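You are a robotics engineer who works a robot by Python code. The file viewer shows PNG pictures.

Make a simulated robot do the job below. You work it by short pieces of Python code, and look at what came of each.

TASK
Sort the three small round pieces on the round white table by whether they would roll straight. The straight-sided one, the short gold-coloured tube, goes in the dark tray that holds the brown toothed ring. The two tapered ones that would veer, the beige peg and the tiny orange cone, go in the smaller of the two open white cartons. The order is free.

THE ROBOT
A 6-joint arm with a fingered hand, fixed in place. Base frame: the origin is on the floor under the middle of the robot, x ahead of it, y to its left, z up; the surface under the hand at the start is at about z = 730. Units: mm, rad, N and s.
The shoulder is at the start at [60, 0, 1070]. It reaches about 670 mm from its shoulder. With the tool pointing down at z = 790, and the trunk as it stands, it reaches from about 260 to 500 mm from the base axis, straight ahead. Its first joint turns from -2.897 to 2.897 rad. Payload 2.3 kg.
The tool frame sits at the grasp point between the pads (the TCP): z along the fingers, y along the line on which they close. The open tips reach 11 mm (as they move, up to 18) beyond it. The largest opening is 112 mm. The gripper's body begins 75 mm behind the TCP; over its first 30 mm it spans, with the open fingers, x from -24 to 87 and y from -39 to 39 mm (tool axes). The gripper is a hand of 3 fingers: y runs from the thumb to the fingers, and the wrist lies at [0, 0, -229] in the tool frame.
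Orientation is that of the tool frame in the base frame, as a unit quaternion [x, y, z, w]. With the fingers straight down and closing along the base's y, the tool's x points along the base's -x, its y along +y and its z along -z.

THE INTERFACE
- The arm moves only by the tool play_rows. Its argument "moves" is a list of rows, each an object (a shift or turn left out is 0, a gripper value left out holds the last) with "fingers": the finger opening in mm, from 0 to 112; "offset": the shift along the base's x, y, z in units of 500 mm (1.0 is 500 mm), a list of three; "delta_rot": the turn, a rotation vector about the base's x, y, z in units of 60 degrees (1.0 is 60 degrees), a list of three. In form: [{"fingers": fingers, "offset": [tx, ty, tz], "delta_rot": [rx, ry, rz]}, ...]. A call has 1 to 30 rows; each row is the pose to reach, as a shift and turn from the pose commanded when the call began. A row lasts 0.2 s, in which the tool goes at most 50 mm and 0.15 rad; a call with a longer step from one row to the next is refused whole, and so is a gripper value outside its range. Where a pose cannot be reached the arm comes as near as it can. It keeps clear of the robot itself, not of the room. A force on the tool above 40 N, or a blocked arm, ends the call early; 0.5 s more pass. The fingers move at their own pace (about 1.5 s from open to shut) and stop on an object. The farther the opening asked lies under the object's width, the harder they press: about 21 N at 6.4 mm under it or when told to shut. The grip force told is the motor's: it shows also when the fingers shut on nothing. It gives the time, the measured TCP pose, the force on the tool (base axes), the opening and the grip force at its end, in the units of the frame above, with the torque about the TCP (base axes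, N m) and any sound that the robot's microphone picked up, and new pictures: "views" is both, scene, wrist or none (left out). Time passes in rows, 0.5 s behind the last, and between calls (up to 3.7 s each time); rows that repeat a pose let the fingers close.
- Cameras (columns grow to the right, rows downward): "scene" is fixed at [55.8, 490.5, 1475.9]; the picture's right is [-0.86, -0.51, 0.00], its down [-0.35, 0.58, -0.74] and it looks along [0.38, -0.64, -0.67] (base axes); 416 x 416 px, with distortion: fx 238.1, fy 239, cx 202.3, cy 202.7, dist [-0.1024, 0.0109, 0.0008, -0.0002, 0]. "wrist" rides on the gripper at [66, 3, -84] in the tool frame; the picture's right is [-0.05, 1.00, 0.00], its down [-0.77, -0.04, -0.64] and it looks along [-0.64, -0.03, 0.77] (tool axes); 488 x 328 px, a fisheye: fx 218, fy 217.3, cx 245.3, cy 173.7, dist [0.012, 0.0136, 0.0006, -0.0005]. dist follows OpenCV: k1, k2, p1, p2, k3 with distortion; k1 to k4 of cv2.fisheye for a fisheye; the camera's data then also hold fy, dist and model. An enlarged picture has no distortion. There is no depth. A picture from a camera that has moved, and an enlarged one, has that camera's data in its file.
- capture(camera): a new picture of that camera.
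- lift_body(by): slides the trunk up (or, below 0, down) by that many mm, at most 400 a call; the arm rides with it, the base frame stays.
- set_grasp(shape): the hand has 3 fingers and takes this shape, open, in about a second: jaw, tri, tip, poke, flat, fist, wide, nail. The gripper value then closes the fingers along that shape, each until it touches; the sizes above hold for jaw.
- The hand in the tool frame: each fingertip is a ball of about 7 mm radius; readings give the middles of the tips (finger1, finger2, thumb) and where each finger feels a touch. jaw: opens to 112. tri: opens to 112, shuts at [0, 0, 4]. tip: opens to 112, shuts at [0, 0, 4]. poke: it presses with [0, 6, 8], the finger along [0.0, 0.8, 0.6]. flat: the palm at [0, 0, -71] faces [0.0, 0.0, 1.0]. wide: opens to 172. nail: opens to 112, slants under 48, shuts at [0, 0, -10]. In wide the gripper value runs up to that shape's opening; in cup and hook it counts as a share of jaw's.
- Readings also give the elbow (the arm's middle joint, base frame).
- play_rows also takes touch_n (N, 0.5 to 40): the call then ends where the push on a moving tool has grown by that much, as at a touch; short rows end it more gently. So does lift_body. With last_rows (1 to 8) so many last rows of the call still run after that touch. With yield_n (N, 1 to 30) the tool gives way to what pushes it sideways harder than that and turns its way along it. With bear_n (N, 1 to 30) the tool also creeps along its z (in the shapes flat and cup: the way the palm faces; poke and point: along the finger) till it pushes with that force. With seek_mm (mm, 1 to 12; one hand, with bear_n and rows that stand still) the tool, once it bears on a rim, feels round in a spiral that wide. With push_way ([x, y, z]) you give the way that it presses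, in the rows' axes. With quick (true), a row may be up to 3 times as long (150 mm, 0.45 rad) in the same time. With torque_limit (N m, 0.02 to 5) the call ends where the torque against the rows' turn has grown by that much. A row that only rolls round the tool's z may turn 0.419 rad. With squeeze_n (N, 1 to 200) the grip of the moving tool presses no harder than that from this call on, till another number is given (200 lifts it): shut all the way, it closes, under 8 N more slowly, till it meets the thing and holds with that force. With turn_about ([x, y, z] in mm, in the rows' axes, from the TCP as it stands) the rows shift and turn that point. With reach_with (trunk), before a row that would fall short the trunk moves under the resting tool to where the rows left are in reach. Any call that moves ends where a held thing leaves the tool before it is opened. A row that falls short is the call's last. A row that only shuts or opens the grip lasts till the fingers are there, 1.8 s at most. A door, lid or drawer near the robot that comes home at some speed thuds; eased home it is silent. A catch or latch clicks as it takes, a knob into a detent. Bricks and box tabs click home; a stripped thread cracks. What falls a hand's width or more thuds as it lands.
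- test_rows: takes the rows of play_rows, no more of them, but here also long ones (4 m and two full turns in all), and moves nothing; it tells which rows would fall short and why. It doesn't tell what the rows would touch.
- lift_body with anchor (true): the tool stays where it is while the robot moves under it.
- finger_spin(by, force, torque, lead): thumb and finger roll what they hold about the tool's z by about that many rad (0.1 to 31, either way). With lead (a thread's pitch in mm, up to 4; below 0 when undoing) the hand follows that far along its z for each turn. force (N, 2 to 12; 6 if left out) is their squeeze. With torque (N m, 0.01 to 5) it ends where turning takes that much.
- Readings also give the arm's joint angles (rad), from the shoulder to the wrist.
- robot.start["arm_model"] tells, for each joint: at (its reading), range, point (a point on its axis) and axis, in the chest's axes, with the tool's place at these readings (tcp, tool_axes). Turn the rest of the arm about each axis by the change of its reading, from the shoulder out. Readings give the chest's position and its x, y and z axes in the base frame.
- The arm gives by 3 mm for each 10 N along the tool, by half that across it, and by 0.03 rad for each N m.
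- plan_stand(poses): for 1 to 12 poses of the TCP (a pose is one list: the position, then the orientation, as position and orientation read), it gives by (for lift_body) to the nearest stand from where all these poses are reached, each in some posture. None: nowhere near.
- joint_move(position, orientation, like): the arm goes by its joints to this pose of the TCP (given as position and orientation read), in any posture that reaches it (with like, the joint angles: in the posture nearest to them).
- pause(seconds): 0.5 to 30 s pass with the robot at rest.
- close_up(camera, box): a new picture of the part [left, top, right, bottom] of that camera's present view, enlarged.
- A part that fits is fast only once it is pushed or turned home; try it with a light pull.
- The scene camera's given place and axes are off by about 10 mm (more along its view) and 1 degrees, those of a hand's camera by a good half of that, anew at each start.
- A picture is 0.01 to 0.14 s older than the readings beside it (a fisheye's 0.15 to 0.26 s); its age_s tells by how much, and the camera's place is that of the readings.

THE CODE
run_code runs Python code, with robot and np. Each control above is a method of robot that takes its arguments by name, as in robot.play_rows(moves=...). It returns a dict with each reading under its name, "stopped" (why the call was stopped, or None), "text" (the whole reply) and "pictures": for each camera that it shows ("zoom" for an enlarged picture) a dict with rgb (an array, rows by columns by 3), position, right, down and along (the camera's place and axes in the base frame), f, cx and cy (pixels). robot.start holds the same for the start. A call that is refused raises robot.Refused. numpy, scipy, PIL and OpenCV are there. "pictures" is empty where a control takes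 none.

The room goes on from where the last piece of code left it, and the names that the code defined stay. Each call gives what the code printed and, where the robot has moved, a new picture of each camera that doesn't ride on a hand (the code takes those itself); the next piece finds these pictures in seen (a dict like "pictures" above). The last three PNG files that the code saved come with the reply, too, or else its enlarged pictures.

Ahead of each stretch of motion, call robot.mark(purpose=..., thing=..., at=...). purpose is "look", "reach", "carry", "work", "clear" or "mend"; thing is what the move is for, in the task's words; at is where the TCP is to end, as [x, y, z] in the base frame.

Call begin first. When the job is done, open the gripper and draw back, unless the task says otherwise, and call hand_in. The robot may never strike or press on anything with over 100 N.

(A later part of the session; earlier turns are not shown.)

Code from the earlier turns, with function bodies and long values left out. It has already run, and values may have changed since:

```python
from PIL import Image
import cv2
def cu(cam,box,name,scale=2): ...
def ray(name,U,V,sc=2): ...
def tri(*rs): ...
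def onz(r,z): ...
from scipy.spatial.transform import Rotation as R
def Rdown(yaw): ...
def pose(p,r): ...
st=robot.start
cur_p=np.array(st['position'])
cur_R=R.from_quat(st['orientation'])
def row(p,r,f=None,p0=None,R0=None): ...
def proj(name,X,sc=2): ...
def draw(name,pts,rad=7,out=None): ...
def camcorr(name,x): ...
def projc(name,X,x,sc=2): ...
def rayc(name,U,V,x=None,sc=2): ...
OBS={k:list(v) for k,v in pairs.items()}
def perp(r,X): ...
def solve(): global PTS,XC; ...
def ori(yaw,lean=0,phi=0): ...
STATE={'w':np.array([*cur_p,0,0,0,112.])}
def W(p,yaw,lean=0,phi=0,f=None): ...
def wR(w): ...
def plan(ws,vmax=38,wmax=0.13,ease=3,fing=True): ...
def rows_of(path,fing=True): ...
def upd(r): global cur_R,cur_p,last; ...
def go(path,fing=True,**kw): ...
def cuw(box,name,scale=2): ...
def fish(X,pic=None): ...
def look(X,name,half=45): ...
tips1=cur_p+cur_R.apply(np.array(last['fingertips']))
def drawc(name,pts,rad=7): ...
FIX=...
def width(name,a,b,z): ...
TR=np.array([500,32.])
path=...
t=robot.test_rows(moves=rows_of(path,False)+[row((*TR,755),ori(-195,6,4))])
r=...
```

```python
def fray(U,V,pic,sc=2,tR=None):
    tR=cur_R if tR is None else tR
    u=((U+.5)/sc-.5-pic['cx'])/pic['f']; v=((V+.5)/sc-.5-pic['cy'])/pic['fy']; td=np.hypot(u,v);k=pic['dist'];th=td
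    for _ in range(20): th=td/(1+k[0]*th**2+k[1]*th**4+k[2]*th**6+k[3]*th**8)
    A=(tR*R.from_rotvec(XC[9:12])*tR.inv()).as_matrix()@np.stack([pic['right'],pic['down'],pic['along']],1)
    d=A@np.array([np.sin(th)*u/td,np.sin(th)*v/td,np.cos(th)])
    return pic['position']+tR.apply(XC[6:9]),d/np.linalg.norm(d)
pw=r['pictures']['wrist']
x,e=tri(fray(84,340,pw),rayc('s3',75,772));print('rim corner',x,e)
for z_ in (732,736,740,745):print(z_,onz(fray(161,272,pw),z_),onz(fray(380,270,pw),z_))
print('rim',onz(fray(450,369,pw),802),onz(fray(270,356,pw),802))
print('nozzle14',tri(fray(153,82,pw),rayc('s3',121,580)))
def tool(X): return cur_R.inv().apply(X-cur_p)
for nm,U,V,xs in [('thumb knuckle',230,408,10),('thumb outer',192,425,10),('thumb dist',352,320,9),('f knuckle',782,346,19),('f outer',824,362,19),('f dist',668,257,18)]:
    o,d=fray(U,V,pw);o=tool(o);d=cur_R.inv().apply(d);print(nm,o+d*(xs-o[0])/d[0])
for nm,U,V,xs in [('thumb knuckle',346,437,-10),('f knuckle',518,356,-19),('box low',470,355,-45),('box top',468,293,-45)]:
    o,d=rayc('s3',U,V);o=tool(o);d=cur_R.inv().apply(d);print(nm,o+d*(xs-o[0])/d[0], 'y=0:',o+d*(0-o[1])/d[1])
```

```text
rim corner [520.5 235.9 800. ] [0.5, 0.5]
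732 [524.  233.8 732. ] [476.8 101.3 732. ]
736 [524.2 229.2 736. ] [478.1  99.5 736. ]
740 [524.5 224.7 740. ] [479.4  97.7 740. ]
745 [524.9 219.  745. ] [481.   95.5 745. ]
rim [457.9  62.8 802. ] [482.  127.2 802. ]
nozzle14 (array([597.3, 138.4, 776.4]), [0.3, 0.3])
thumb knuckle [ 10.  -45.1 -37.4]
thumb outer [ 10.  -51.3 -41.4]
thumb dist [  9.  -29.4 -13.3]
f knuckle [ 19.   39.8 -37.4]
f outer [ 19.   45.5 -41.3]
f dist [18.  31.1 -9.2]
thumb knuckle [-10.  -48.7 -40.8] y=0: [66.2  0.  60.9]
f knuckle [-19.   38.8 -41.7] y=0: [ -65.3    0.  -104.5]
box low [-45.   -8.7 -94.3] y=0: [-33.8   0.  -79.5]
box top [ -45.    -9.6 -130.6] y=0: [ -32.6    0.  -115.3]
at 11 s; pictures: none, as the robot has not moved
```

```python
path=plan([W((499,34,800),-196,5.5,4),W((501,34,766),-196,5,4)],vmax=24,ease=2)
t=robot.test_rows(moves=rows_of(path,False)+[row((501,34,751),ori(-196,5,4))]);print(t['text'])
if t['text'].startswith('every row'):
    robot.mark(purpose='carry',thing='short gold-coloured tube',at=[501,34,757])
    r=go(path,fing=False)
    if r['stopped'] is None:
        path=plan([W((501,34,751),-196,5,4)],vmax=3,ease=1)
        r=go(path,fing=False,touch_n=2.0,views='wrist')
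        Image.fromarray(r['pictures']['wrist']['rgb']).resize((976,656),Image.LANCZOS).save('w4.png')
```

```text
every row is in reach
fingertips at the last pose, as now bent (base frame): [[505.0, 13.0, 747.0], [486.0, 18.0, 745.0], [506.0, 53.0, 750.0]]
time: 12.7
position: [502.1, 34.3, 765.9]
orientation: [0.989, -0.141, 0.044, -0.009]
wrist_force: [-1.0, 0.3, -2.1]
ft_torque: [0.03, 0.0, -0.02]
opening: 28.1
gripper_force: 11.9
shape: jaw
fingertips: [[10.1, 18.6, 3.8], [-9.3, 20.1, 3.1], [-0.3, -21.0, 2.0]]
touch: [[8.5, 14.8, 3.6], [-7.3, 16.5, 4.1], [-0.1, -15.3, 2.9]]
joint angles: [-0.075, 1.372, 0.0, 0.789, -0.281, 1.04, 1.651]
elbow: [285.9, 18.2, 1087.3]
joints allow a turn about the tool's z of: [1.222, -4.538]
trunk travel left (down, up): [-425.0, 165.0]
chest position: [0.7, 1.7, 1069.0]
chest axes: [[1.0, 0.0, -0.0003], [0.0, 1.0, -0.0012], [0.0003, 0.0012, 1.0]]
rot err deg [-0.  -0.1 -0.2] pos err [ 1.1  0.3 -0.1]
time: 14.2
position: [501.2, 33.9, 759.1]
orientation: [0.989, -0.139, 0.042, -0.01]
wrist_force: [0.3, -0.5, -1.0]
ft_torque: [-0.01, -0.01, 0.03]
opening: 28.2
gripper_force: 12.1
shape: jaw
fingertips: [[10.0, 18.8, 2.5], [-10.9, 19.0, 4.6], [-0.1, -19.5, 2.7]]
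touch: [[7.4, 14.8, 3.6], [-6.9, 16.5, 3.5], [0.1, -14.5, 3.6]]
joint angles: [-0.073, 1.391, 0.0, 0.78, -0.272, 1.031, 1.644]
elbow: [288.1, 13.5, 1081.2]
joints allow a turn about the tool's z of: [1.222, -4.538]
trunk travel left (down, up): [-425.0, 165.0]
chest position: [0.6, 1.7, 1068.9]
chest axes: [[1.0, 0.0, -0.0002], [0.0, 1.0, -0.0012], [0.0002, 0.0012, 1.0]]
stopped in row 5: the force on the tool changed by as much as was asked; the commanded pose now lies on the row's line, as far along as the tool got
rot err deg [0.1 0.1 0. ] pos err [ 0.2 -0.1  8.1]
at 14 s; pictures: scene, w4.png
```

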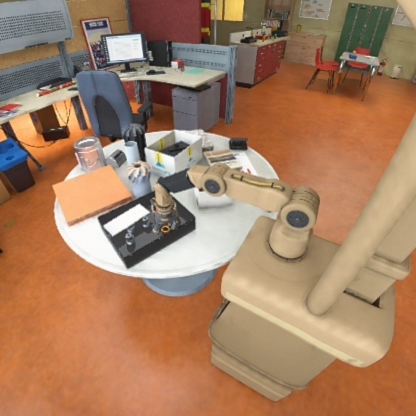

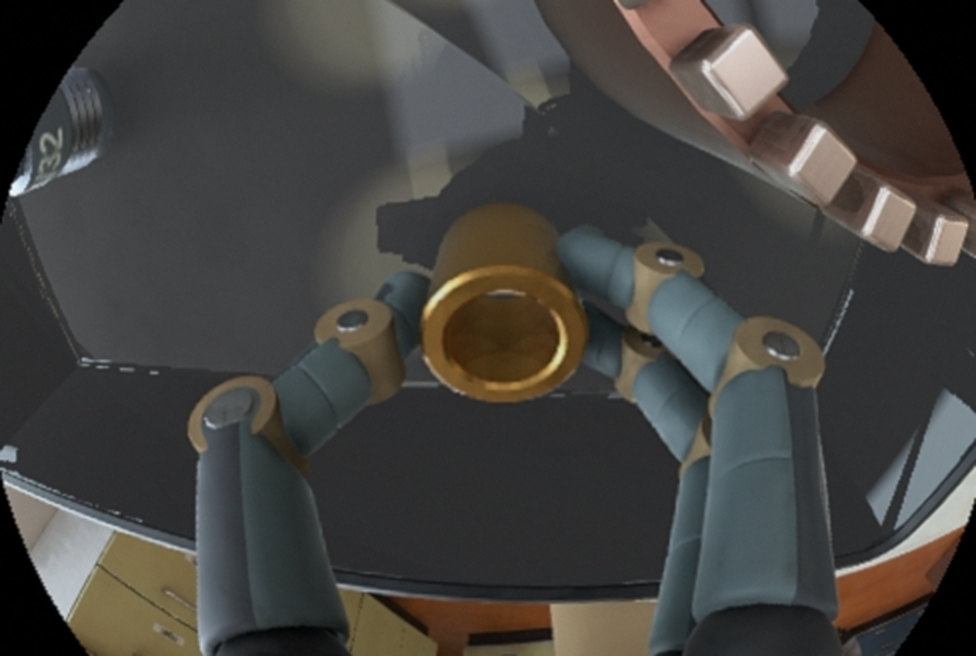

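```python
cu('scene',[135,178,195,238],'s4')
p0=np.array(st['position']);R0=R.from_quat(st['orientation'])
def intool(name,U,V,pp,RR,y=0):
    o,d=rayc(name,U,V);o=RR.inv().apply(o-pp);d=RR.inv().apply(d);return o+d*(y-o[1])/d[1]
for nm,U,V,y in [('box low outer',224,369,10),('box top outer',231,268,10),('box low inner',255,374,10),('cam low',585,457,15),('cam out',661,385,-10),('cam out2',650,405,15),('cam in',550,412,15),('cam top',625,347,-10),('brk',460,385,8),('brk2',552,408,8),('body low l',260,440,25),('body low r',378,466,30)]:
    print(nm,intool('s_hand',U,V,p0,R0,y))
```

```text
s4 (416, 416, 3) {'position': [55.8, 490.5, 1475.9], 'right': [-0.8574, -0.5146, 0.0], 'down': [-0.3457, 0.576, -0.7407], 'along': [0.3812, -0.6351, -0.6718], 'f': 1631.0, 'cx': 465.6, 'cy': 171.3, 'age_s': 0.11}
box low outer [-41.9  10.  -89.5]
box top outer [ -42.1   10.  -120.3]
box low inner [-31.3  10.  -90.2]
cam low [ 76.9  15.  -91.4]
cam out [  87.7  -10.  -106.1]
cam out2 [  92.4   15.  -110.3]
cam in [  64.4   15.  -101.9]
cam top [  75.2  -10.  -114.6]
brk [  33.9    8.  -100.5]
brk2 [  62.6    8.  -100.1]
body low l [-20.8  25.  -77.2]
body low r [ 20.2  30.  -80.7]
at 14 s; pictures: s4.png
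```

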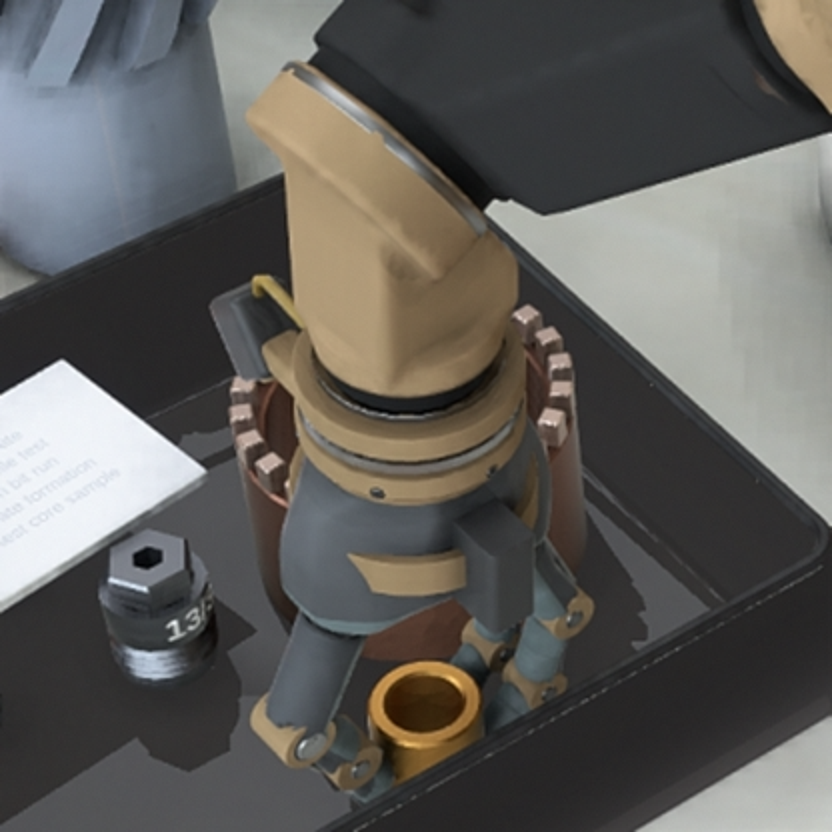

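```python
def boxpts(lo,hi,n=5):
    g=np.meshgrid(*[np.linspace(a,b,n) for a,b in zip(lo,hi)]);return np.stack([a.ravel() for a in g],1)
def hand(w):
    S=[]
    def chain(x,pts,r):
        for a,b in zip(pts[:-1],pts[1:]):
            for t in np.linspace(0,1,5): S.append([x,a[0]+t*(b[0]-a[0]),a[1]+t*(b[1]-a[1]),r])
    k=(w-28)*0.45
    for x in (-10,10): chain(x,[(w/2+7,4),(w/2+17,-10),(40+k,-39),(26,-75)],9.5)
    chain(0,[(-w/2-7,3),(-w/2-16,-13),(-46-k,-38),(-27,-75)],10.5)
    for b in [((-24,-39,-105),(24,39,-75)),((-43,-12,-122),(-28,12,-88)),((56,-13,-116),(90,16,-78)),((30,-9,-112),(60,9,-96)),((-37,-39,-160),(37,39,-105))]:
        S+= [[*p,0] for p in boxpts(*b)]
    return np.array(S)
A_,B_,C_,D_=[PTS['box %s top'%k][:2] for k in 'ABCD']
bc=(A_+B_+C_+D_)/4; bu=(B_-A_+C_-D_);L=np.linalg.norm(bu)/2;bu/=np.linalg.norm(bu);bv=np.array([bu[1],-bu[0]]);Wd=((D_-A_+C_-B_)@bv)/2
print(bc,bu*100,L,Wd,np.degrees(np.arctan2(bu[1],bu[0])))
def walls():
    l,w_=L/2,Wd/2
    return [((-l,-w_,730),(l,-w_+3.5,831)),((-l,w_-3.5,730),(l,w_,831)),((-l,-w_,730),(-l+3.5,w_,831)),((l-3.5,-w_,730),(l,w_,831)),((-l,w_,800),(l,w_+8,850))]
def clear(p,r,w):
    H=hand(w) if np.isscalar(w) else w
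    X=r.apply(H[:,:3])+p; Q=np.c_[(X[:,:2]-bc)@bu,(X[:,:2]-bc)@bv,X[:,2]]
    out=[]
    for lo,hi in walls():
        d=np.linalg.norm(np.maximum(0,np.maximum(np.array(lo)-Q,Q-np.array(hi))),axis=1)-H[:,3]; out.append(d.min())
    return np.array(out)
def reach(p,r): return np.linalg.norm(np.array(p)+r.apply([0,0,-229])-np.array([60.6,0,1069.5]))
def bp(u,v,z): return np.r_[bc+u*bu+v*bv,z]
for nm,z_,w_ in (('cone',751,24),('peg',767,36)):
    H=hand(w_)
    for yaw in (-138,-150,-165,-180,-195,-210,-228):
        best=[]
        for u in range(-40,41,5):
            for v in range(-25,26,5):
                p=bp(u,v,z_);phi=np.degrees(np.arctan2(p[1],p[0]-60))
                for lean in np.arange(2,20,1):
                    if reach(p,ori(yaw,lean,phi))<=438:break
                best.append((round(float(clear(p,ori(yaw,lean,phi),H).min()),1),u,v,int(lean)))
        best.sort(reverse=True);print(nm,yaw,best[:5])
```

```text
[ 452.4 -265.6] [73.9 67.3] 156.90830183835374 122.45591491101558 42.31538091680838
cone -138 [(6.2, -20, 15, 15), (5.7, -20, 10, 13), (4.9, 40, 15, 19), (4.8, 35, 15, 19), (3.9, -15, 15, 15)]
cone -150 [(5.8, -20, 10, 13), (5.0, -20, 15, 15), (4.5, -25, 10, 13), (3.8, -15, 15, 15), (3.6, -15, 10, 14)]
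cone -165 [(4.6, -10, 15, 15), (4.5, -15, 15, 15), (4.5, -20, 15, 15), (3.3, -20, 10, 13), (3.3, -25, 10, 13)]
cone -180 [(2.9, 35, 20, 19), (2.5, 30, 20, 19), (2.4, 25, 20, 19), (2.3, 20, 20, 19), (1.2, 15, 20, 18)]
cone -195 [(1.8, -15, -15, 7), (1.8, -20, -15, 7), (1.8, -25, -15, 7), (0.7, 5, -15, 8), (0.7, 0, -15, 8)]
cone -210 [(0.3, 20, -25, 7), (0.3, 15, -25, 7), (0.0, 25, 25, 19), (0.0, 25, 20, 19), (0.0, 25, 15, 18)]
cone -228 [(2.5, 10, -20, 8), (2.4, 15, -20, 8), (1.8, 20, -20, 8), (1.7, -20, -25, 4), (1.7, -25, -25, 4)]
peg -138 [(2.7, 35, 15, 18), (2.6, 40, 15, 18), (2.3, 25, 15, 17), (2.2, 30, 15, 17), (1.6, 10, 15, 16)]
peg -150 [(2.0, -25, 10, 12), (2.0, -30, 10, 12), (2.0, -35, 10, 12), (2.0, -40, 10, 12), (1.6, -5, 10, 13)]
peg -165 [(5.2, 10, 10, 14), (5.2, 5, 10, 14), (5.2, 0, 10, 14), (4.9, 25, 10, 15), (4.8, 20, 10, 15)]
peg -180 [(7.3, -5, 10, 13), (7.3, -10, 10, 13), (7.3, -15, 10, 13), (6.9, -20, 10, 13), (6.4, 10, 10, 14)]
peg -195 [(9.9, 10, 10, 14), (9.9, 5, 10, 14), (9.8, 0, 10, 14), (9.7, -5, 10, 13), (9.6, -10, 10, 13)]
peg -210 [(10.5, 5, 20, 17), (10.0, 0, 10, 14), (9.9, 10, 20, 17), (9.9, 5, 10, 14), (9.9, -5, 20, 16)]
peg -228 [(9.3, 0, 25, 18), (9.2, 5, 25, 18), (8.9, 5, 20, 17), (8.9, 5, 10, 14), (8.9, 0, 10, 14)]
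at 14 s; pictures: none, as the robot has not moved
```

```python
def hand(w):
    S=[]
    def chain(x,pts,r):
        for a,b in zip(pts[:-1],pts[1:]):
            for t in np.linspace(0,1,5): S.append([x,a[0]+t*(b[0]-a[0]),a[1]+t*(b[1]-a[1]),r])
    k=(w-28)*0.45
    for x in (-10,10): chain(x,[(w/2+7,4),(w/2+17,-10),(40+k,-39),(26,-75)],9)
    chain(0,[(-w/2-7,3),(-w/2-16,-13),(-46-k,-38),(-27,-75)],10)
    for b in [((-24,-39,-105),(24,39,-75)),((-43,-12,-122),(-28,12,-89)),((30,-9,-110),(62,9,-95))]:
        S+= [[*p,0] for p in boxpts(*b)]
    for z in (-105,-120,-140):
        S+=[[39*np.cos(a),39*np.sin(a),z,0] for a in np.linspace(0,2*np.pi,24)]
    c=np.array([66,2,-84.]);al=np.array([-.64,0,.77]);dn=np.array([-.77,0,-.64])
    S+=[[*(c+p[0]*dn+p[1]*np.array([0,1,0])+p[2]*al),0] for p in boxpts((-13,-14,-26),(13,14,1))]
    return np.array(S)
def cands(z_,w_,yaws):
    H=hand(w_);out=[]
    for yaw in yaws:
        for u in range(-30,31,5):
            for v in range(-25,26,5):
                p=bp(u,v,z_);phi=np.degrees(np.arctan2(p[1],p[0]-60))
                for lean in np.arange(2,20,1):
                    if reach(p,ori(yaw,lean,phi))<=438:break
                out.append((round(float(clear(p,ori(yaw,lean,phi),H).min()),1),yaw,u,v,int(lean),round(phi)))
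    out.sort(reverse=True);return out
yaws=(-195,-205,-215,-228,-240)
CP=cands(769,36,yaws);print('peg',CP[:12])
for zc in (753,757,762):
    CC=cands(zc,22,yaws);print('cone',zc,CC[:8])
    best=[]
    for c in CC[:60]:
        for q in CP[:120]:
            # cone first, then peg ; or peg first, then cone
            def cl(hz,hw,h,o,rad0,rad1,ht):
                H=hand_cache.setdefault(hw,hand(hw)); X=ori(h[1],h[4],h[5]).apply(H[:,:3])+bp(h[2],h[3],hz)
                dd=np.linalg.norm(X[:,:2]-bp(o[2],o[3],0)[:2],axis=1);f=np.clip((X[:,2]-733)/ht,0,1)
                return (np.hypot(np.maximum(0,dd-(rad0+(rad1-rad0)*f)),np.maximum(0,X[:,2]-733-ht))-H[:,3]).min()
            hand_cache=globals().setdefault('hand_cache',{})
            sep=np.hypot(c[2]-q[2],c[3]-q[3])-28
            if sep<6: continue
            best.append((round(min(c[0],q[0],cl(zc,22,c,q,15.6,10.5,49)),1),'peg first',c,q))
            best.append((round(min(c[0],q[0],cl(769,36,q,c,12,2.5,39)),1),'cone first',c,q))
    best.sort(reverse=True)
    for b in best[:4]:print('  ',b)
```

```text
peg [(12.9, -228, 0, 25, 18, -35), (12.9, -228, -5, 25, 17, -35), (12.8, -228, 5, 25, 18, -34), (12.7, -215, 5, 20, 17, -34), (11.8, -215, 0, 20, 16, -35), (11.8, -215, -5, 20, 16, -35), (11.6, -228, 5, -15, 8, -33), (11.4, -205, 10, 15, 16, -33), (11.1, -228, 5, 20, 17, -34), (11.0, -228, 5, -20, 6, -33), (11.0, -228, 0, -20, 6, -33), (11.0, -228, -5, -20, 6, -34)]
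cone 753 [(4.6, -228, 15, -15, 9, -32), (4.6, -228, 10, -15, 9, -32), (4.2, -228, -5, -15, 8, -34), (4.1, -228, 10, -20, 7, -32), (4.1, -228, 0, -15, 8, -34), (4.0, -228, 5, -15, 8, -33), (4.0, -228, 5, -20, 7, -33), (4.0, -228, 0, -20, 7, -33)]
   (4.6, 'peg first', (4.6, -228, 15, -15, 9, -32), (12.9, -228, 0, 25, 18, -35))
   (4.6, 'peg first', (4.6, -228, 15, -15, 9, -32), (12.9, -228, -5, 25, 17, -35))
   (4.6, 'peg first', (4.6, -228, 15, -15, 9, -32), (12.8, -228, 5, 25, 18, -34))
   (4.6, 'peg first', (4.6, -228, 15, -15, 9, -32), (10.0, -228, -10, 25, 17, -36))
cone 757 [(6.8, -228, 15, -15, 9, -32), (6.1, -228, -5, -20, 6, -34), (6.0, -228, -10, -20, 6, -35), (6.0, -228, -15, -20, 6, -35), (5.1, -228, 10, -10, 10, -33), (5.1, -228, 0, -15, 8, -34), (5.1, -228, -5, -15, 8, -34), (5.0, -228, 15, -10, 10, -32)]
   (6.8, 'peg first', (6.8, -228, 15, -15, 9, -32), (12.9, -228, 0, 25, 18, -35))
   (6.8, 'peg first', (6.8, -228, 15, -15, 9, -32), (12.9, -228, -5, 25, 17, -35))
   (6.8, 'peg first', (6.8, -228, 15, -15, 9, -32), (12.8, -228, 5, 25, 18, -34))
   (6.8, 'peg first', (6.8, -228, 15, -15, 9, -32), (10.0, -228, -10, 25, 17, -36))
cone 762 [(8.3, -228, 0, -15, 8, -34), (8.2, -228, 10, -15, 8, -32), (8.2, -228, 5, -15, 8, -33), (7.6, -228, 15, -15, 9, -32), (7.4, -215, 15, 25, 19, -33), (7.4, -215, 10, 25, 19, -34), (7.1, -228, -5, 25, 18, -35), (7.0, -228, 15, -10, 10, -32)]
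   (8.3, 'peg first', (8.3, -228, 0, -15, 8, -34), (12.9, -228, 0, 25, 18, -35))
   (8.3, 'peg first', (8.3, -228, 0, -15, 8, -34), (12.9, -228, -5, 25, 17, -35))
   (8.3, 'peg first', (8.3, -228, 0, -15, 8, -34), (12.8, -228, 5, 25, 18, -34))
   (8.3, 'peg first', (8.3, -228, 0, -15, 8, -34), (12.7, -215, 5, 20, 17, -34))
at 14 s; pictures: none, as the robot has not moved
```

```python
STATE['w'][6]=48
robot.mark(purpose='clear',thing='short gold-coloured tube',at=[495,32,835])
r=robot.play_rows(moves=[{'fingers':48}]);upd(r);print(r['text'])
pg=PTS['peg top'][:2]
path=plan([W((499,34,800),-196,5,4),W((478,16,850),-198,5.5,0),W((350,-150,868),-212,8,-25),W((215,-305,848),-223,10.5,-35),W((*pg,812),-225,11,-35)],vmax=42)
print(len(path));print(path)
t=robot.test_rows(moves=rows_of(path,False)+[row((*pg,765),ori(-225,11,-35))]);print(t['text'])
if t['text'].startswith('every row') and r['opening']>44:
    robot.mark(purpose='reach',thing='beige peg',at=[float(pg[0]),float(pg[1]),812])
    r=go(path,fing=False,views='wrist')
    Image.fromarray(r['pictures']['wrist']['rgb']).resize((976,656),Image.LANCZOS).save('w5.png')
    cu('scene',[135,190,195,250],'s5')
    look(PTS['peg top']-[0,0,10],'w5_peg',50)
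    print(projc('w5_peg',PTS['peg top'],XC))
```

```text
time: 15.6
position: [501.3, 33.9, 759.6]
orientation: [0.989, -0.139, 0.042, -0.011]
wrist_force: [0.8, -0.6, 0.1]
mean force: [0.07, 0.03, -0.44]
ft_torque: [-0.01, 0.0, 0.02]
opening: 47.6
gripper_force: 0.0
shape: jaw
fingertips: [[10.3, 30.2, 3.7], [-10.1, 29.5, 4.1], [-0.4, -31.6, 3.3]]
joint angles: [-0.073, 1.391, 0.0, 0.782, -0.271, 1.031, 1.644]
elbow: [292.3, 18.1, 1083.2]
joints allow a turn about the tool's z of: [1.222, -4.538]
trunk travel left (down, up): [-425.0, 165.0]
chest position: [0.5, 1.7, 1069.0]
chest axes: [[1.0, 0.0, 0.0], [0.0, 1.0, -0.0012], [0.0, 0.0012, 1.0]]
17
[[ 501.    34.   772.6 -196.     5.     0.3   48. ]
 [ 499.1   34.   798.6 -196.     5.     0.3   48. ]
 [ 488.9   26.1  835.2 -196.9    5.2    0.2   48. ]
 [ 466.2    3.5  854.3 -199.2    5.7   -0.3   48. ]
 [ 442.   -26.7  860.2 -201.9    6.1   -0.9   48. ]
 [ 418.9  -58.   863.9 -204.6    6.4   -1.5   48. ]
 [ 395.9  -89.6  866.2 -207.2    6.7   -2.2   48. ]
 [ 372.7 -121.   867.6 -209.7    7.    -2.8   48. ]
 [ 348.5 -151.8  868.  -212.1    7.3   -3.4   48. ]
 [ 323.4 -181.7  867.3 -214.3    7.5   -4.    48. ]
 [ 297.8 -211.3  865.4 -216.4    7.8   -4.5   48. ]
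 [ 272.1 -240.5  862.2 -218.4    8.    -5.    48. ]
 [ 246.3 -269.6  857.4 -220.4    8.2   -5.5   48. ]
 [ 220.8 -298.3  850.2 -222.5    8.5   -5.9   48. ]
 [ 204.6 -316.9  835.9 -223.9    8.8   -6.2   48. ]
 [ 197.1 -325.5  820.1 -224.7    8.9   -6.3   48. ]
 [ 193.4 -329.7  812.  -225.     9.    -6.3   48. ]]
every row is in reach
fingertips at the last pose, as now bent (base frame): [[179.0, -358.0, 761.0], [165.0, -344.0, 757.0], [215.0, -308.0, 762.0]]
time: 19.9
position: [192.6, -331.5, 812.5]
orientation: [0.92, -0.38, 0.092, 0.023]
wrist_force: [0.1, -0.2, -0.6]
ft_torque: [0.0, 0.05, 0.03]
opening: 47.8
gripper_force: 0.0
shape: jaw
fingertips: [[10.3, 30.2, 3.7], [-10.1, 29.5, 4.1], [-0.4, -31.6, 3.3]]
joint angles: [1.257, 0.82, 0.0, 1.792, 0.182, 0.449, 0.719]
elbow: [117.8, -177.6, 1204.9]
joints allow a turn about the tool's z of: [2.269, -3.665]
trunk travel left (down, up): [-425.0, 165.0]
chest position: [-0.5, 1.9, 1070.6]
chest axes: [[1.0, 0.0, 0.0009], [0.0, 1.0, -0.0001], [-0.0009, 0.0001, 1.0]]
rot err deg [-0.2  0.3  0.1] pos err [-0.8 -1.8  0.5]
s5 (416, 416, 3) {'position': [55.8, 490.5, 1475.9], 'right': [-0.8574, -0.5146, 0.0], 'down': [-0.3457, 0.576, -0.7407], 'along': [0.3812, -0.6351, -0.6718], 'f': 1631.0, 'cx': 466.3, 'cy': 88.5, 'age_s': 0.07}
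w5_peg (488, 488, 3) {'position': [224.6, -368.8, 906.4], 'right': [-0.7354, -0.6766, -0.0383], 'down': [-0.6073, 0.6329, 0.4803], 'along': [-0.3006, 0.3764, -0.8763], 'f': 966.4, 'cx': 215.2, 'cy': 486.7, 'age_s': 0.175}
(array([491.3, 574.6]), np.float64(123.34130381844881))
at 20 s; pictures: scene, w5.png, s5.png, w5_peg.png
```

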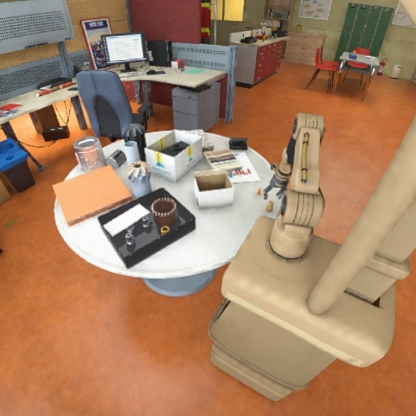

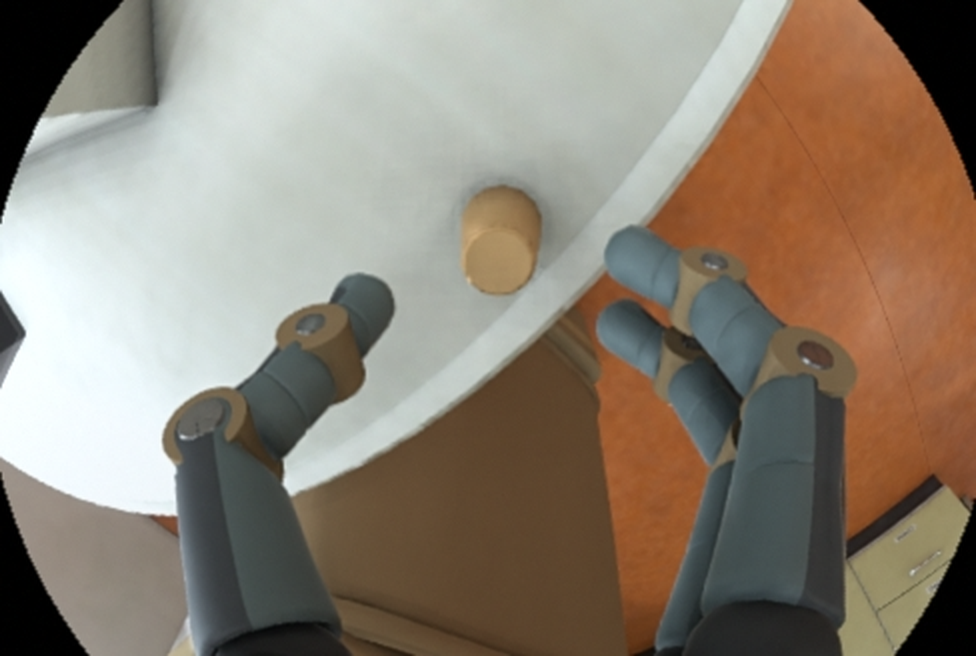

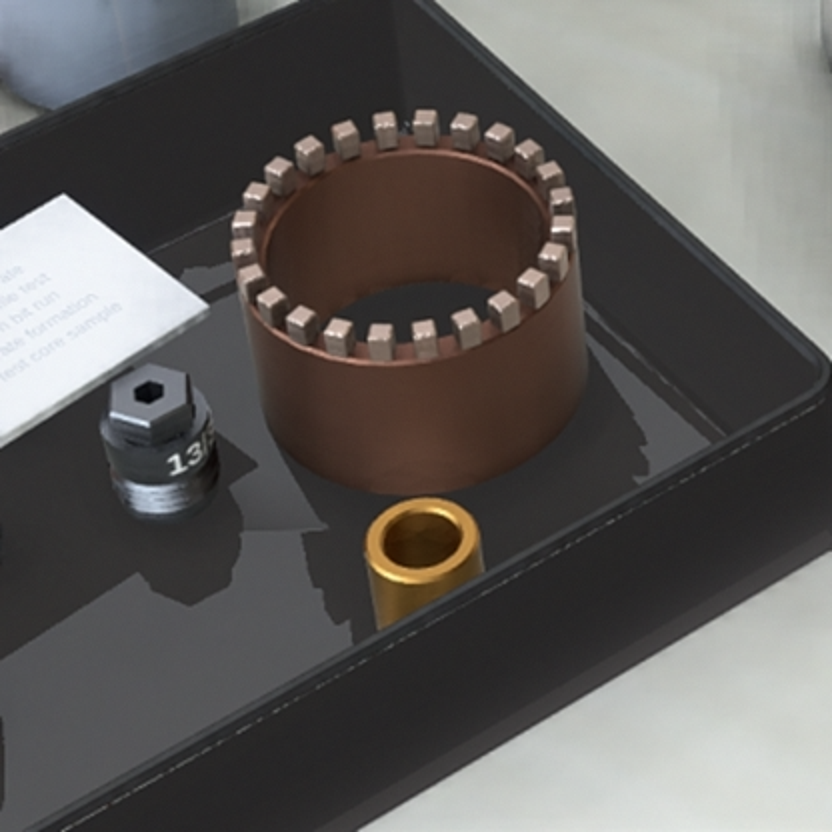

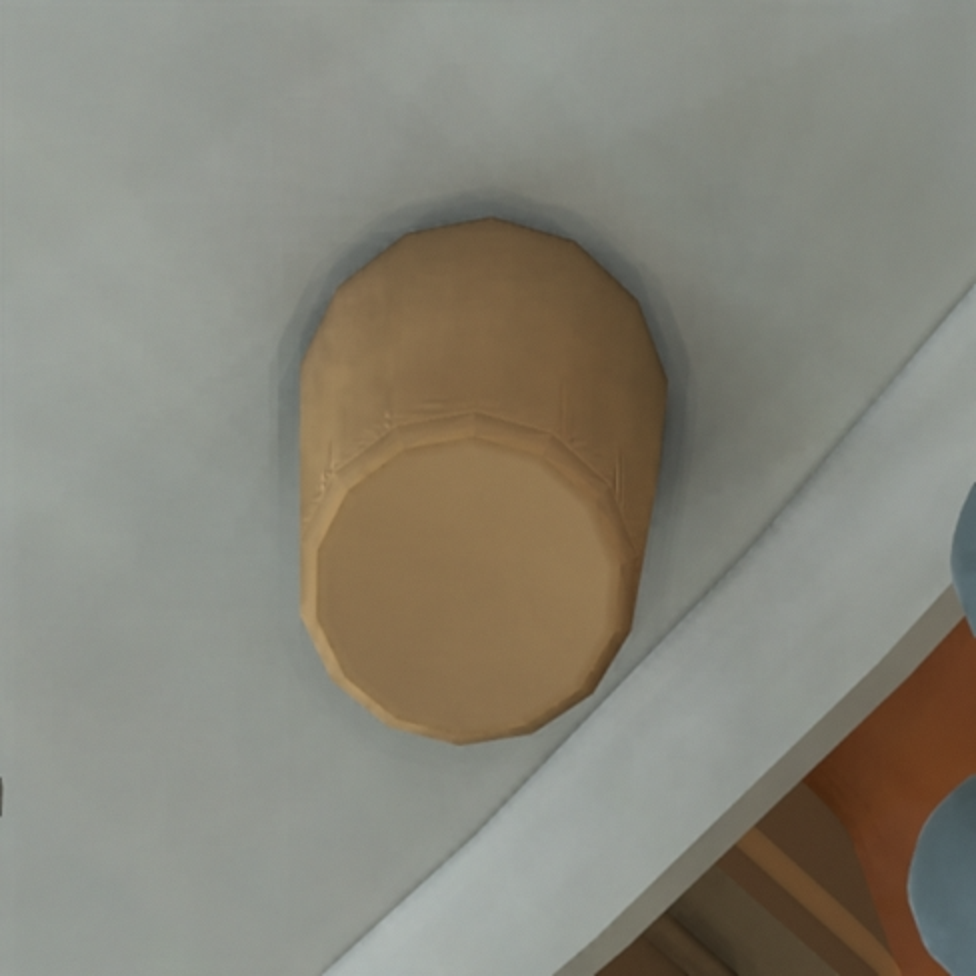

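```python
import io,contextlib
OBS['peg top'].append(('w5_peg',468,589))
with contextlib.redirect_stdout(io.StringIO()): solve()
print(XC[6:9],PTS['peg top'],PTS['cone tip'],onz(rayc('w5_peg',468,589),PTS['peg top'][2]))
pg=onz(rayc('w5_peg',468,589),PTS['peg top'][2])[:2]
g=pg-ori(-225,11,-35).apply([0,0,3.5])[:2]
path=plan([W((*g,790),-225,11,-35,f=46),W((*g,765),-225,11,-35,f=44)],vmax=18,ease=2)
robot.mark(purpose='reach',thing='beige peg',at=[float(g[0]),float(g[1]),765])
r=go(path)
if r['stopped'] is None and np.linalg.norm(cur_p-path[-1][:3])<3.5:
    r=robot.play_rows(moves=[{'fingers':8}],squeeze_n=8,views='wrist');upd(r);print(r['text'])
    Image.fromarray(r['pictures']['wrist']['rgb']).resize((976,656),Image.LANCZOS).save('w6.png')
    cu('scene',[245,175,295,225],'s6')
```

```text
[-13.7  -3.1   3.9] [ 193.8 -328.5  780.4] [ 275.9 -410.2  769.7] [ 193.9 -328.2  780.4]
time: 21.2
position: [192.8, -327.0, 763.7]
orientation: [0.92, -0.38, 0.095, 0.019]
wrist_force: [-0.1, 0.1, 0.2]
ft_torque: [0.0, 0.0, -0.01]
opening: 43.9
gripper_force: 0.1
shape: jaw
fingertips: [[10.4, 28.8, 5.3], [-9.9, 28.0, 5.3], [-0.1, -30.2, 2.9]]
joint angles: [1.26, 0.983, 0.0, 1.759, 0.38, 0.314, 0.581]
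elbow: [119.1, -197.8, 1172.6]
joints allow a turn about the tool's z of: [2.443, -3.665]
trunk travel left (down, up): [-425.0, 165.0]
chest position: [-0.5, 1.8, 1070.6]
chest axes: [[1.0, 0.0, 0.0009], [0.0, 1.0, 0.0], [-0.0009, 0.0, 1.0]]
rot err deg [ 0.1 -0.2  0.1] pos err [-0.6  0.9 -1.3]
time: 22.4
position: [192.7, -327.1, 763.4]
orientation: [0.92, -0.38, 0.095, 0.019]
wrist_force: [0.2, -0.2, -0.6]
mean force: [0.15, -0.12, 0.17]
ft_torque: [0.0, 0.01, 0.0]
opening: 20.5
gripper_force: 7.7
shape: jaw
fingertips: [[10.7, 17.9, 4.0], [-10.0, 16.6, 4.3], [-0.4, -16.8, 2.4]]
touch: [[7.2, 12.2, 3.7], [-6.7, 11.3, 5.8], [-0.6, -10.7, 2.9]]
joint angles: [1.26, 0.984, 0.0, 1.759, 0.382, 0.314, 0.579]
elbow: [119.1, -197.8, 1172.6]
joints allow a turn about the tool's z of: [2.443, -3.665]
trunk travel left (down, up): [-425.0, 165.0]
chest position: [-0.5, 1.8, 1070.6]
chest axes: [[1.0, 0.0, 0.0009], [0.0, 1.0, 0.0], [-0.0009, 0.0, 1.0]]
s6 (416, 416, 3) {'position': [55.8, 490.5, 1475.9], 'right': [-0.8574, -0.5146, 0.0], 'down': [-0.3457, 0.576, -0.7407], 'along': [0.3812, -0.6351, -0.6718], 'f': 1920.8, 'cx': -345.4, 'cy': 230.2, 'age_s': 0.1}
at 22 s; pictures: scene, w6.png, s6.png
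```

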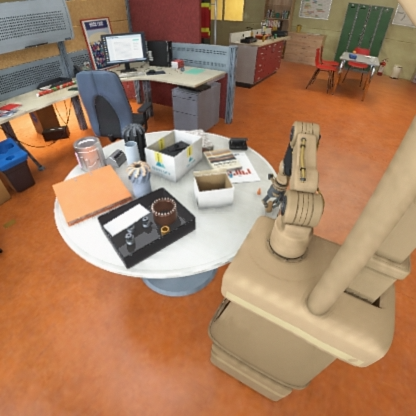

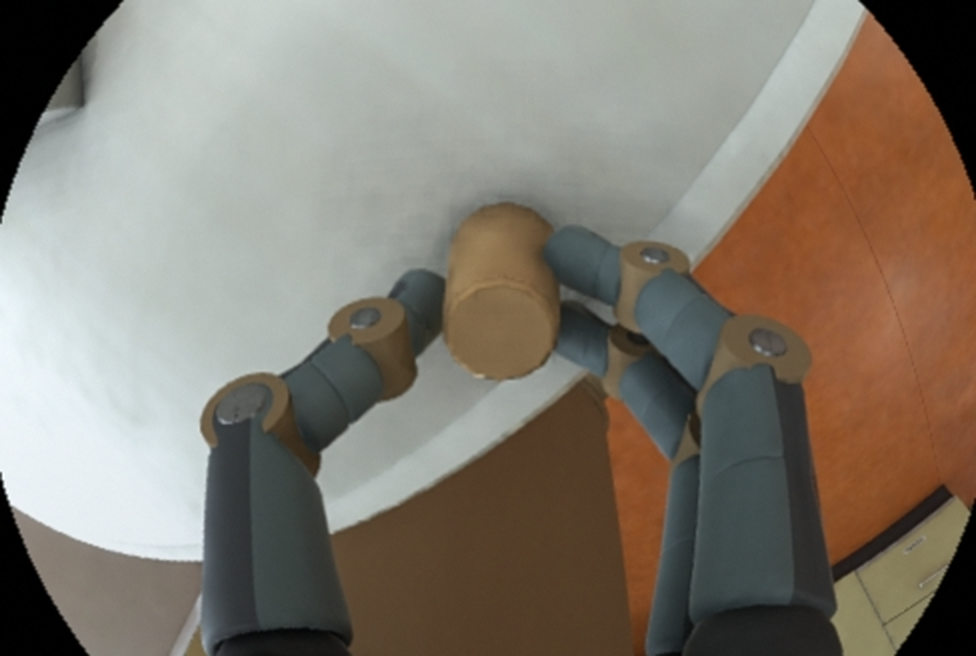

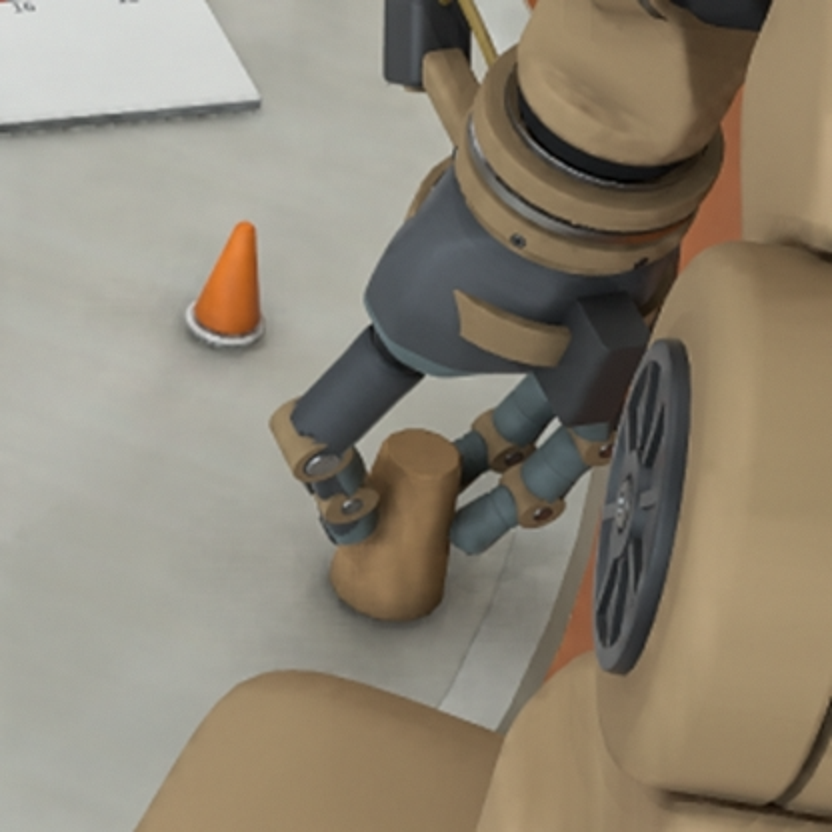

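```python
T=bp(-3,20,767);print(T,reach(T,ori(-225,16,-35)),clear(T,ori(-225,16,-35),34))
path=plan([W((200,-326,805),-225,11,-35),W((275,-308,880),-225,12,-35),W((390,-280,900),-225,14,-35),W(bp(-3,10,872),-225,16,-35)],vmax=36)
print(len(path));print(path[:,:3])
t=robot.test_rows(moves=rows_of(path,False)+[row(T,ori(-225,16,-35))]);print(t['text'])
if t['text'].startswith('every row'):
    robot.mark(purpose='carry',thing='beige peg',at=T.tolist())
    r=go(path,fing=False,views='wrist')
    Image.fromarray(r['pictures']['wrist']['rgb']).resize((976,656),Image.LANCZOS).save('w7.png')
    cu('scene',[180,140,255,215],'s7')
    pw=r['pictures']['wrist']
    im=cv2.imread('w7.png')
    for k in ['box A top','box B top','box C top','box D top','flap C','flap D']:
        u,v=fish(PTS[k],pw);print(k,2*u+.5,2*v+.5);cv2.circle(im,(int(2*u+.5),int(2*v+.5)),3,(0,0,255),-1)
    cv2.imwrite('w7.png',im)
```

```text
[ 463.7 -282.4  767. ] 436.8492394203171 [15.8 16.8 17.6 21.7  9.6]
13
[[ 193.5 -327.   774.4]
 [ 197.5 -326.4  796.1]
 [ 210.3 -323.8  826.2]
 [ 231.3 -318.8  851.3]
 [ 256.8 -312.5  871.2]
 [ 286.5 -305.1  883.6]
 [ 317.4 -296.3  891.5]
 [ 348.9 -287.8  897. ]
 [ 381.1 -281.2  899.8]
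 [ 413.5 -277.5  895.6]
 [ 435.9 -275.7  885.1]
 [ 450.  -275.1  876.5]
 [ 456.9 -275.   872. ]]
every row is in reach
fingertips at the last pose, as now bent (base frame): [[460.0, -301.0, 765.0], [447.0, -286.0, 760.0], [477.0, -270.0, 765.0]]
time: 26.2
position: [456.4, -275.0, 874.8]
orientation: [0.915, -0.38, 0.135, 0.029]
wrist_force: [1.0, 0.5, -1.0]
ft_torque: [-0.01, -0.03, -0.01]
opening: 20.0
gripper_force: 8.4
shape: jaw
fingertips: [[10.2, 16.0, 4.1], [-10.2, 14.8, 3.7], [0.2, -15.7, 3.2]]
touch: [[6.9, 11.4, 4.2], [-7.0, 11.0, 4.8], [0.5, -11.0, 4.1]]
joint angles: [0.606, 1.073, 0.0, 0.918, -0.274, 1.019, 1.482]
elbow: [238.5, -123.8, 1153.2]
joints allow a turn about the tool's z of: [1.396, -4.363]
trunk travel left (down, up): [-425.0, 165.0]
chest position: [0.4, 0.1, 1070.2]
chest axes: [[1.0, 0.0, 0.0001], [0.0, 1.0, -0.0003], [-0.0001, 0.0003, 1.0]]
rot err deg [ 0.2  0.  -0.1] pos err [-0.5 -0.   2.8]
s7 (416, 416, 3) {'position': [55.8, 490.5, 1475.9], 'right': [-0.8574, -0.5146, 0.0], 'down': [-0.3457, 0.576, -0.7407], 'along': [0.3812, -0.6351, -0.6718], 'f': 1306.1, 'cx': 123.1, 'cy': 347.7, 'age_s': 0.096}
box A top 692.8834021654648 446.0681181627699
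box B top 303.99791640640063 435.86464882200573
box C top 261.8446041679623 114.47135253823302
box D top 744.755184198867 119.15225676560846
flap C 223.10984698447646 94.33180775934585
flap D 780.6553813462258 93.42372170976398
at 26 s; pictures: scene, s7.png, w7.png
```

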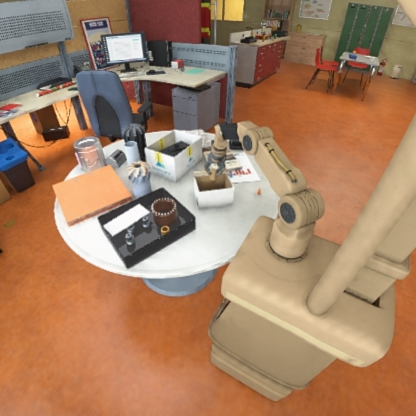

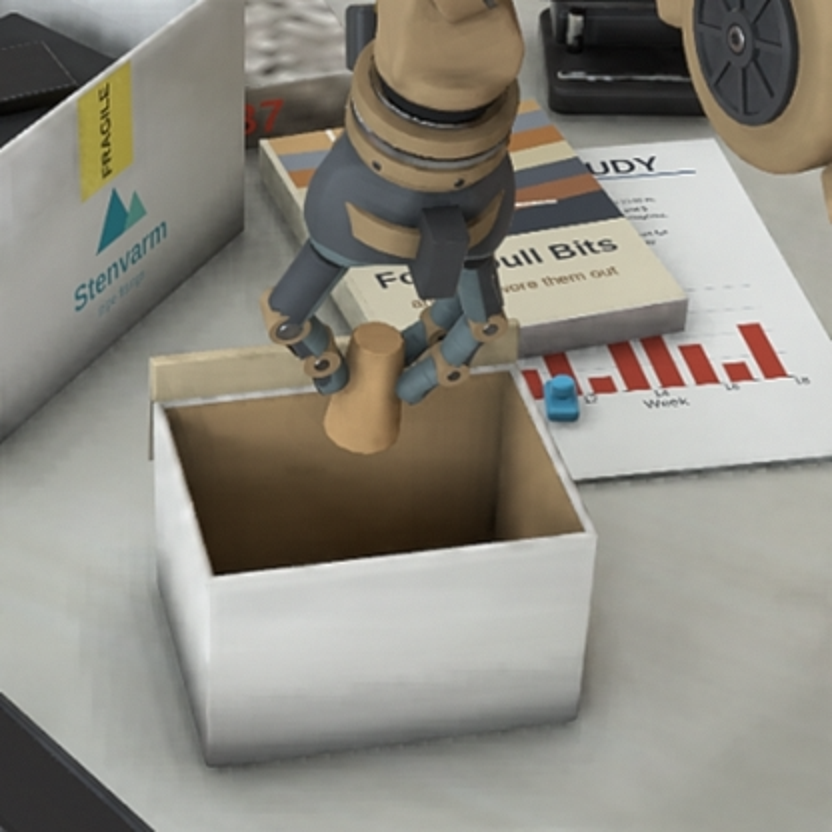

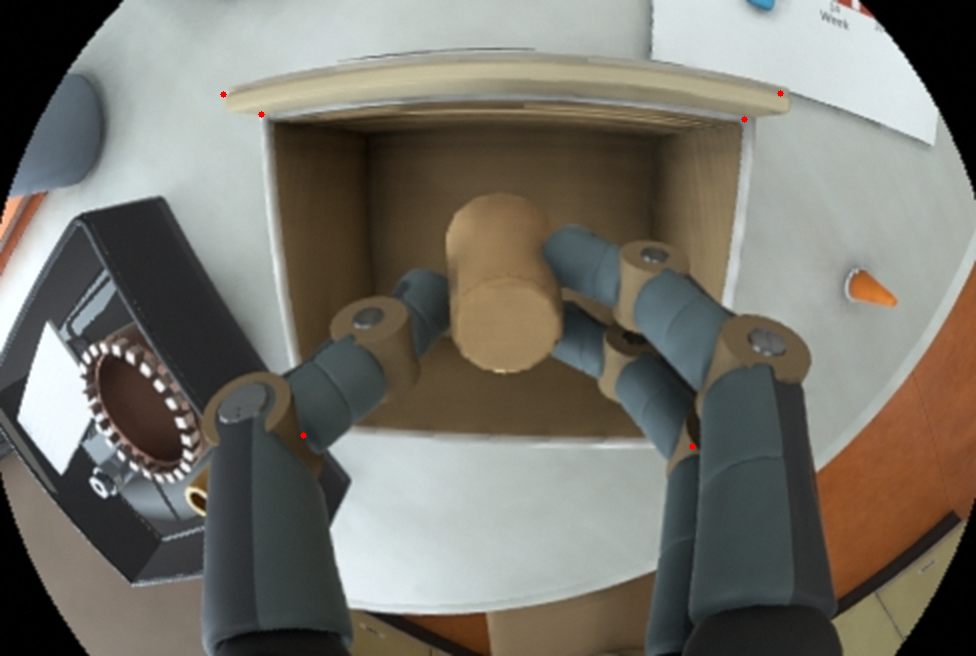

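```python
def uv(X): return np.array([(X[:2]-bc)@bu,(X[:2]-bc)@bv,X[2]])
for nm,U,V,z_ in [('floorC',371,133,734),('floorD',655,135,734),('inC',271,121,830),('inD',744,123,830),('near in',500,438,830),('flapC',226,100,848),('flapD',788,100,848),('flap in',500,72,848)]:
    print(nm,uv(onz(fray(U,V,pw),z_)))
T=bp(-3,20,767)
path=plan([W(bp(-3,17,820),-225,16,-35),W(bp(-3,20,777),-225,16,-35)],vmax=24,ease=2)
print([round(float(clear(w[:3],wR(w),22).min()),1) for w in path])
t=robot.test_rows(moves=rows_of(path,False)+[row(bp(-3,20,761),ori(-225,16,-35))]);print(t['text'])
if t['text'].startswith('every row'):
    r=go(path,fing=False)
    if r['stopped'] is None:
        path=plan([W(bp(-3,20,762),-225,16,-35)],vmax=3,ease=1)
        r=go(path,fing=False,touch_n=1.8,views='wrist')
        Image.fromarray(r['pictures']['wrist']['rgb']).resize((976,656),Image.LANCZOS).save('w8.png')
        cu('scene',[180,140,255,215],'s8')
```

```text
floorC [ 71.8  58.2 734. ]
floorD [-76.4  59.3 734. ]
inC [ 74.8  58.  830. ]
inD [-76.9  58.6 830. ]
near in [ -1.3 -58.4 830. ]
flapC [ 79.9  64.5 848. ]
flapD [-81.6  65.3 848. ]
flap in [ -0.7  63.2 848. ]
[31.0, 23.9, 20.1, 18.3, 17.4, 17.1]
every row is in reach
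fingertips at the last pose, as now bent (base frame): [[461.0, -300.0, 756.0], [448.0, -286.0, 751.0], [476.0, -270.0, 756.0]]
time: 27.9
position: [465.2, -281.4, 774.4]
orientation: [0.915, -0.38, 0.134, 0.028]
wrist_force: [0.2, 0.1, -0.5]
ft_torque: [0.0, -0.04, 0.03]
opening: 19.5
gripper_force: 8.1
shape: jaw
fingertips: [[10.2, 16.0, 4.1], [-10.2, 14.8, 3.7], [0.2, -15.7, 3.2]]
touch: [[8.7, 12.1, 3.7], [-6.8, 10.8, 5.8], [0.1, -11.3, 4.2]]
joint angles: [0.606, 1.457, 0.0, 0.6, -0.251, 0.942, 1.506]
elbow: [254.2, -129.3, 1064.4]
joints allow a turn about the tool's z of: [1.396, -4.538]
trunk travel left (down, up): [-425.0, 165.0]
chest position: [0.4, 0.1, 1070.2]
chest axes: [[1.0, 0.0, 0.0001], [0.0, 1.0, -0.0003], [-0.0001, 0.0003, 1.0]]
rot err deg [ 0.3  0.1 -0.1] pos err [ 1.5  1.  -2.6]
time: 28.8
position: [465.2, -281.6, 773.9]
orientation: [0.914, -0.38, 0.138, 0.031]
wrist_force: [0.4, 0.2, -0.1]
ft_torque: [0.0, 0.01, -0.02]
opening: 19.5
gripper_force: 7.7
shape: jaw
fingertips: [[10.2, 16.0, 4.1], [-10.2, 14.8, 3.7], [0.2, -15.7, 3.2]]
touch: [[8.8, 11.6, 4.5], [-7.4, 10.6, 5.4], [0.2, -11.6, 3.7]]
joint angles: [0.604, 1.447, 0.0, 0.623, -0.25, 0.918, 1.517]
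elbow: [250.6, -131.0, 1067.6]
joints allow a turn about the tool's z of: [1.396, -4.538]
trunk travel left (down, up): [-425.0, 165.0]
chest position: [0.3, 0.1, 1070.2]
chest axes: [[1.0, 0.0, 0.0002], [0.0, 1.0, -0.0003], [-0.0002, 0.0003, 1.0]]
stopped in row 2: the force on the tool changed by as much as was asked; the commanded pose now lies on the row's line, as far along as the tool got
rot err deg [-0.2 -0.2 -0.2] pos err [ 1.5  0.8 11.9]
s8 (416, 416, 3) {'position': [55.8, 490.5, 1475.9], 'right': [-0.8574, -0.5146, 0.0], 'down': [-0.3457, 0.576, -0.7407], 'along': [0.3812, -0.6351, -0.6718], 'f': 1306.1, 'cx': 123.1, 'cy': 347.7, 'age_s': 0.053}
at 29 s; pictures: scene, w8.png, s8.png
```

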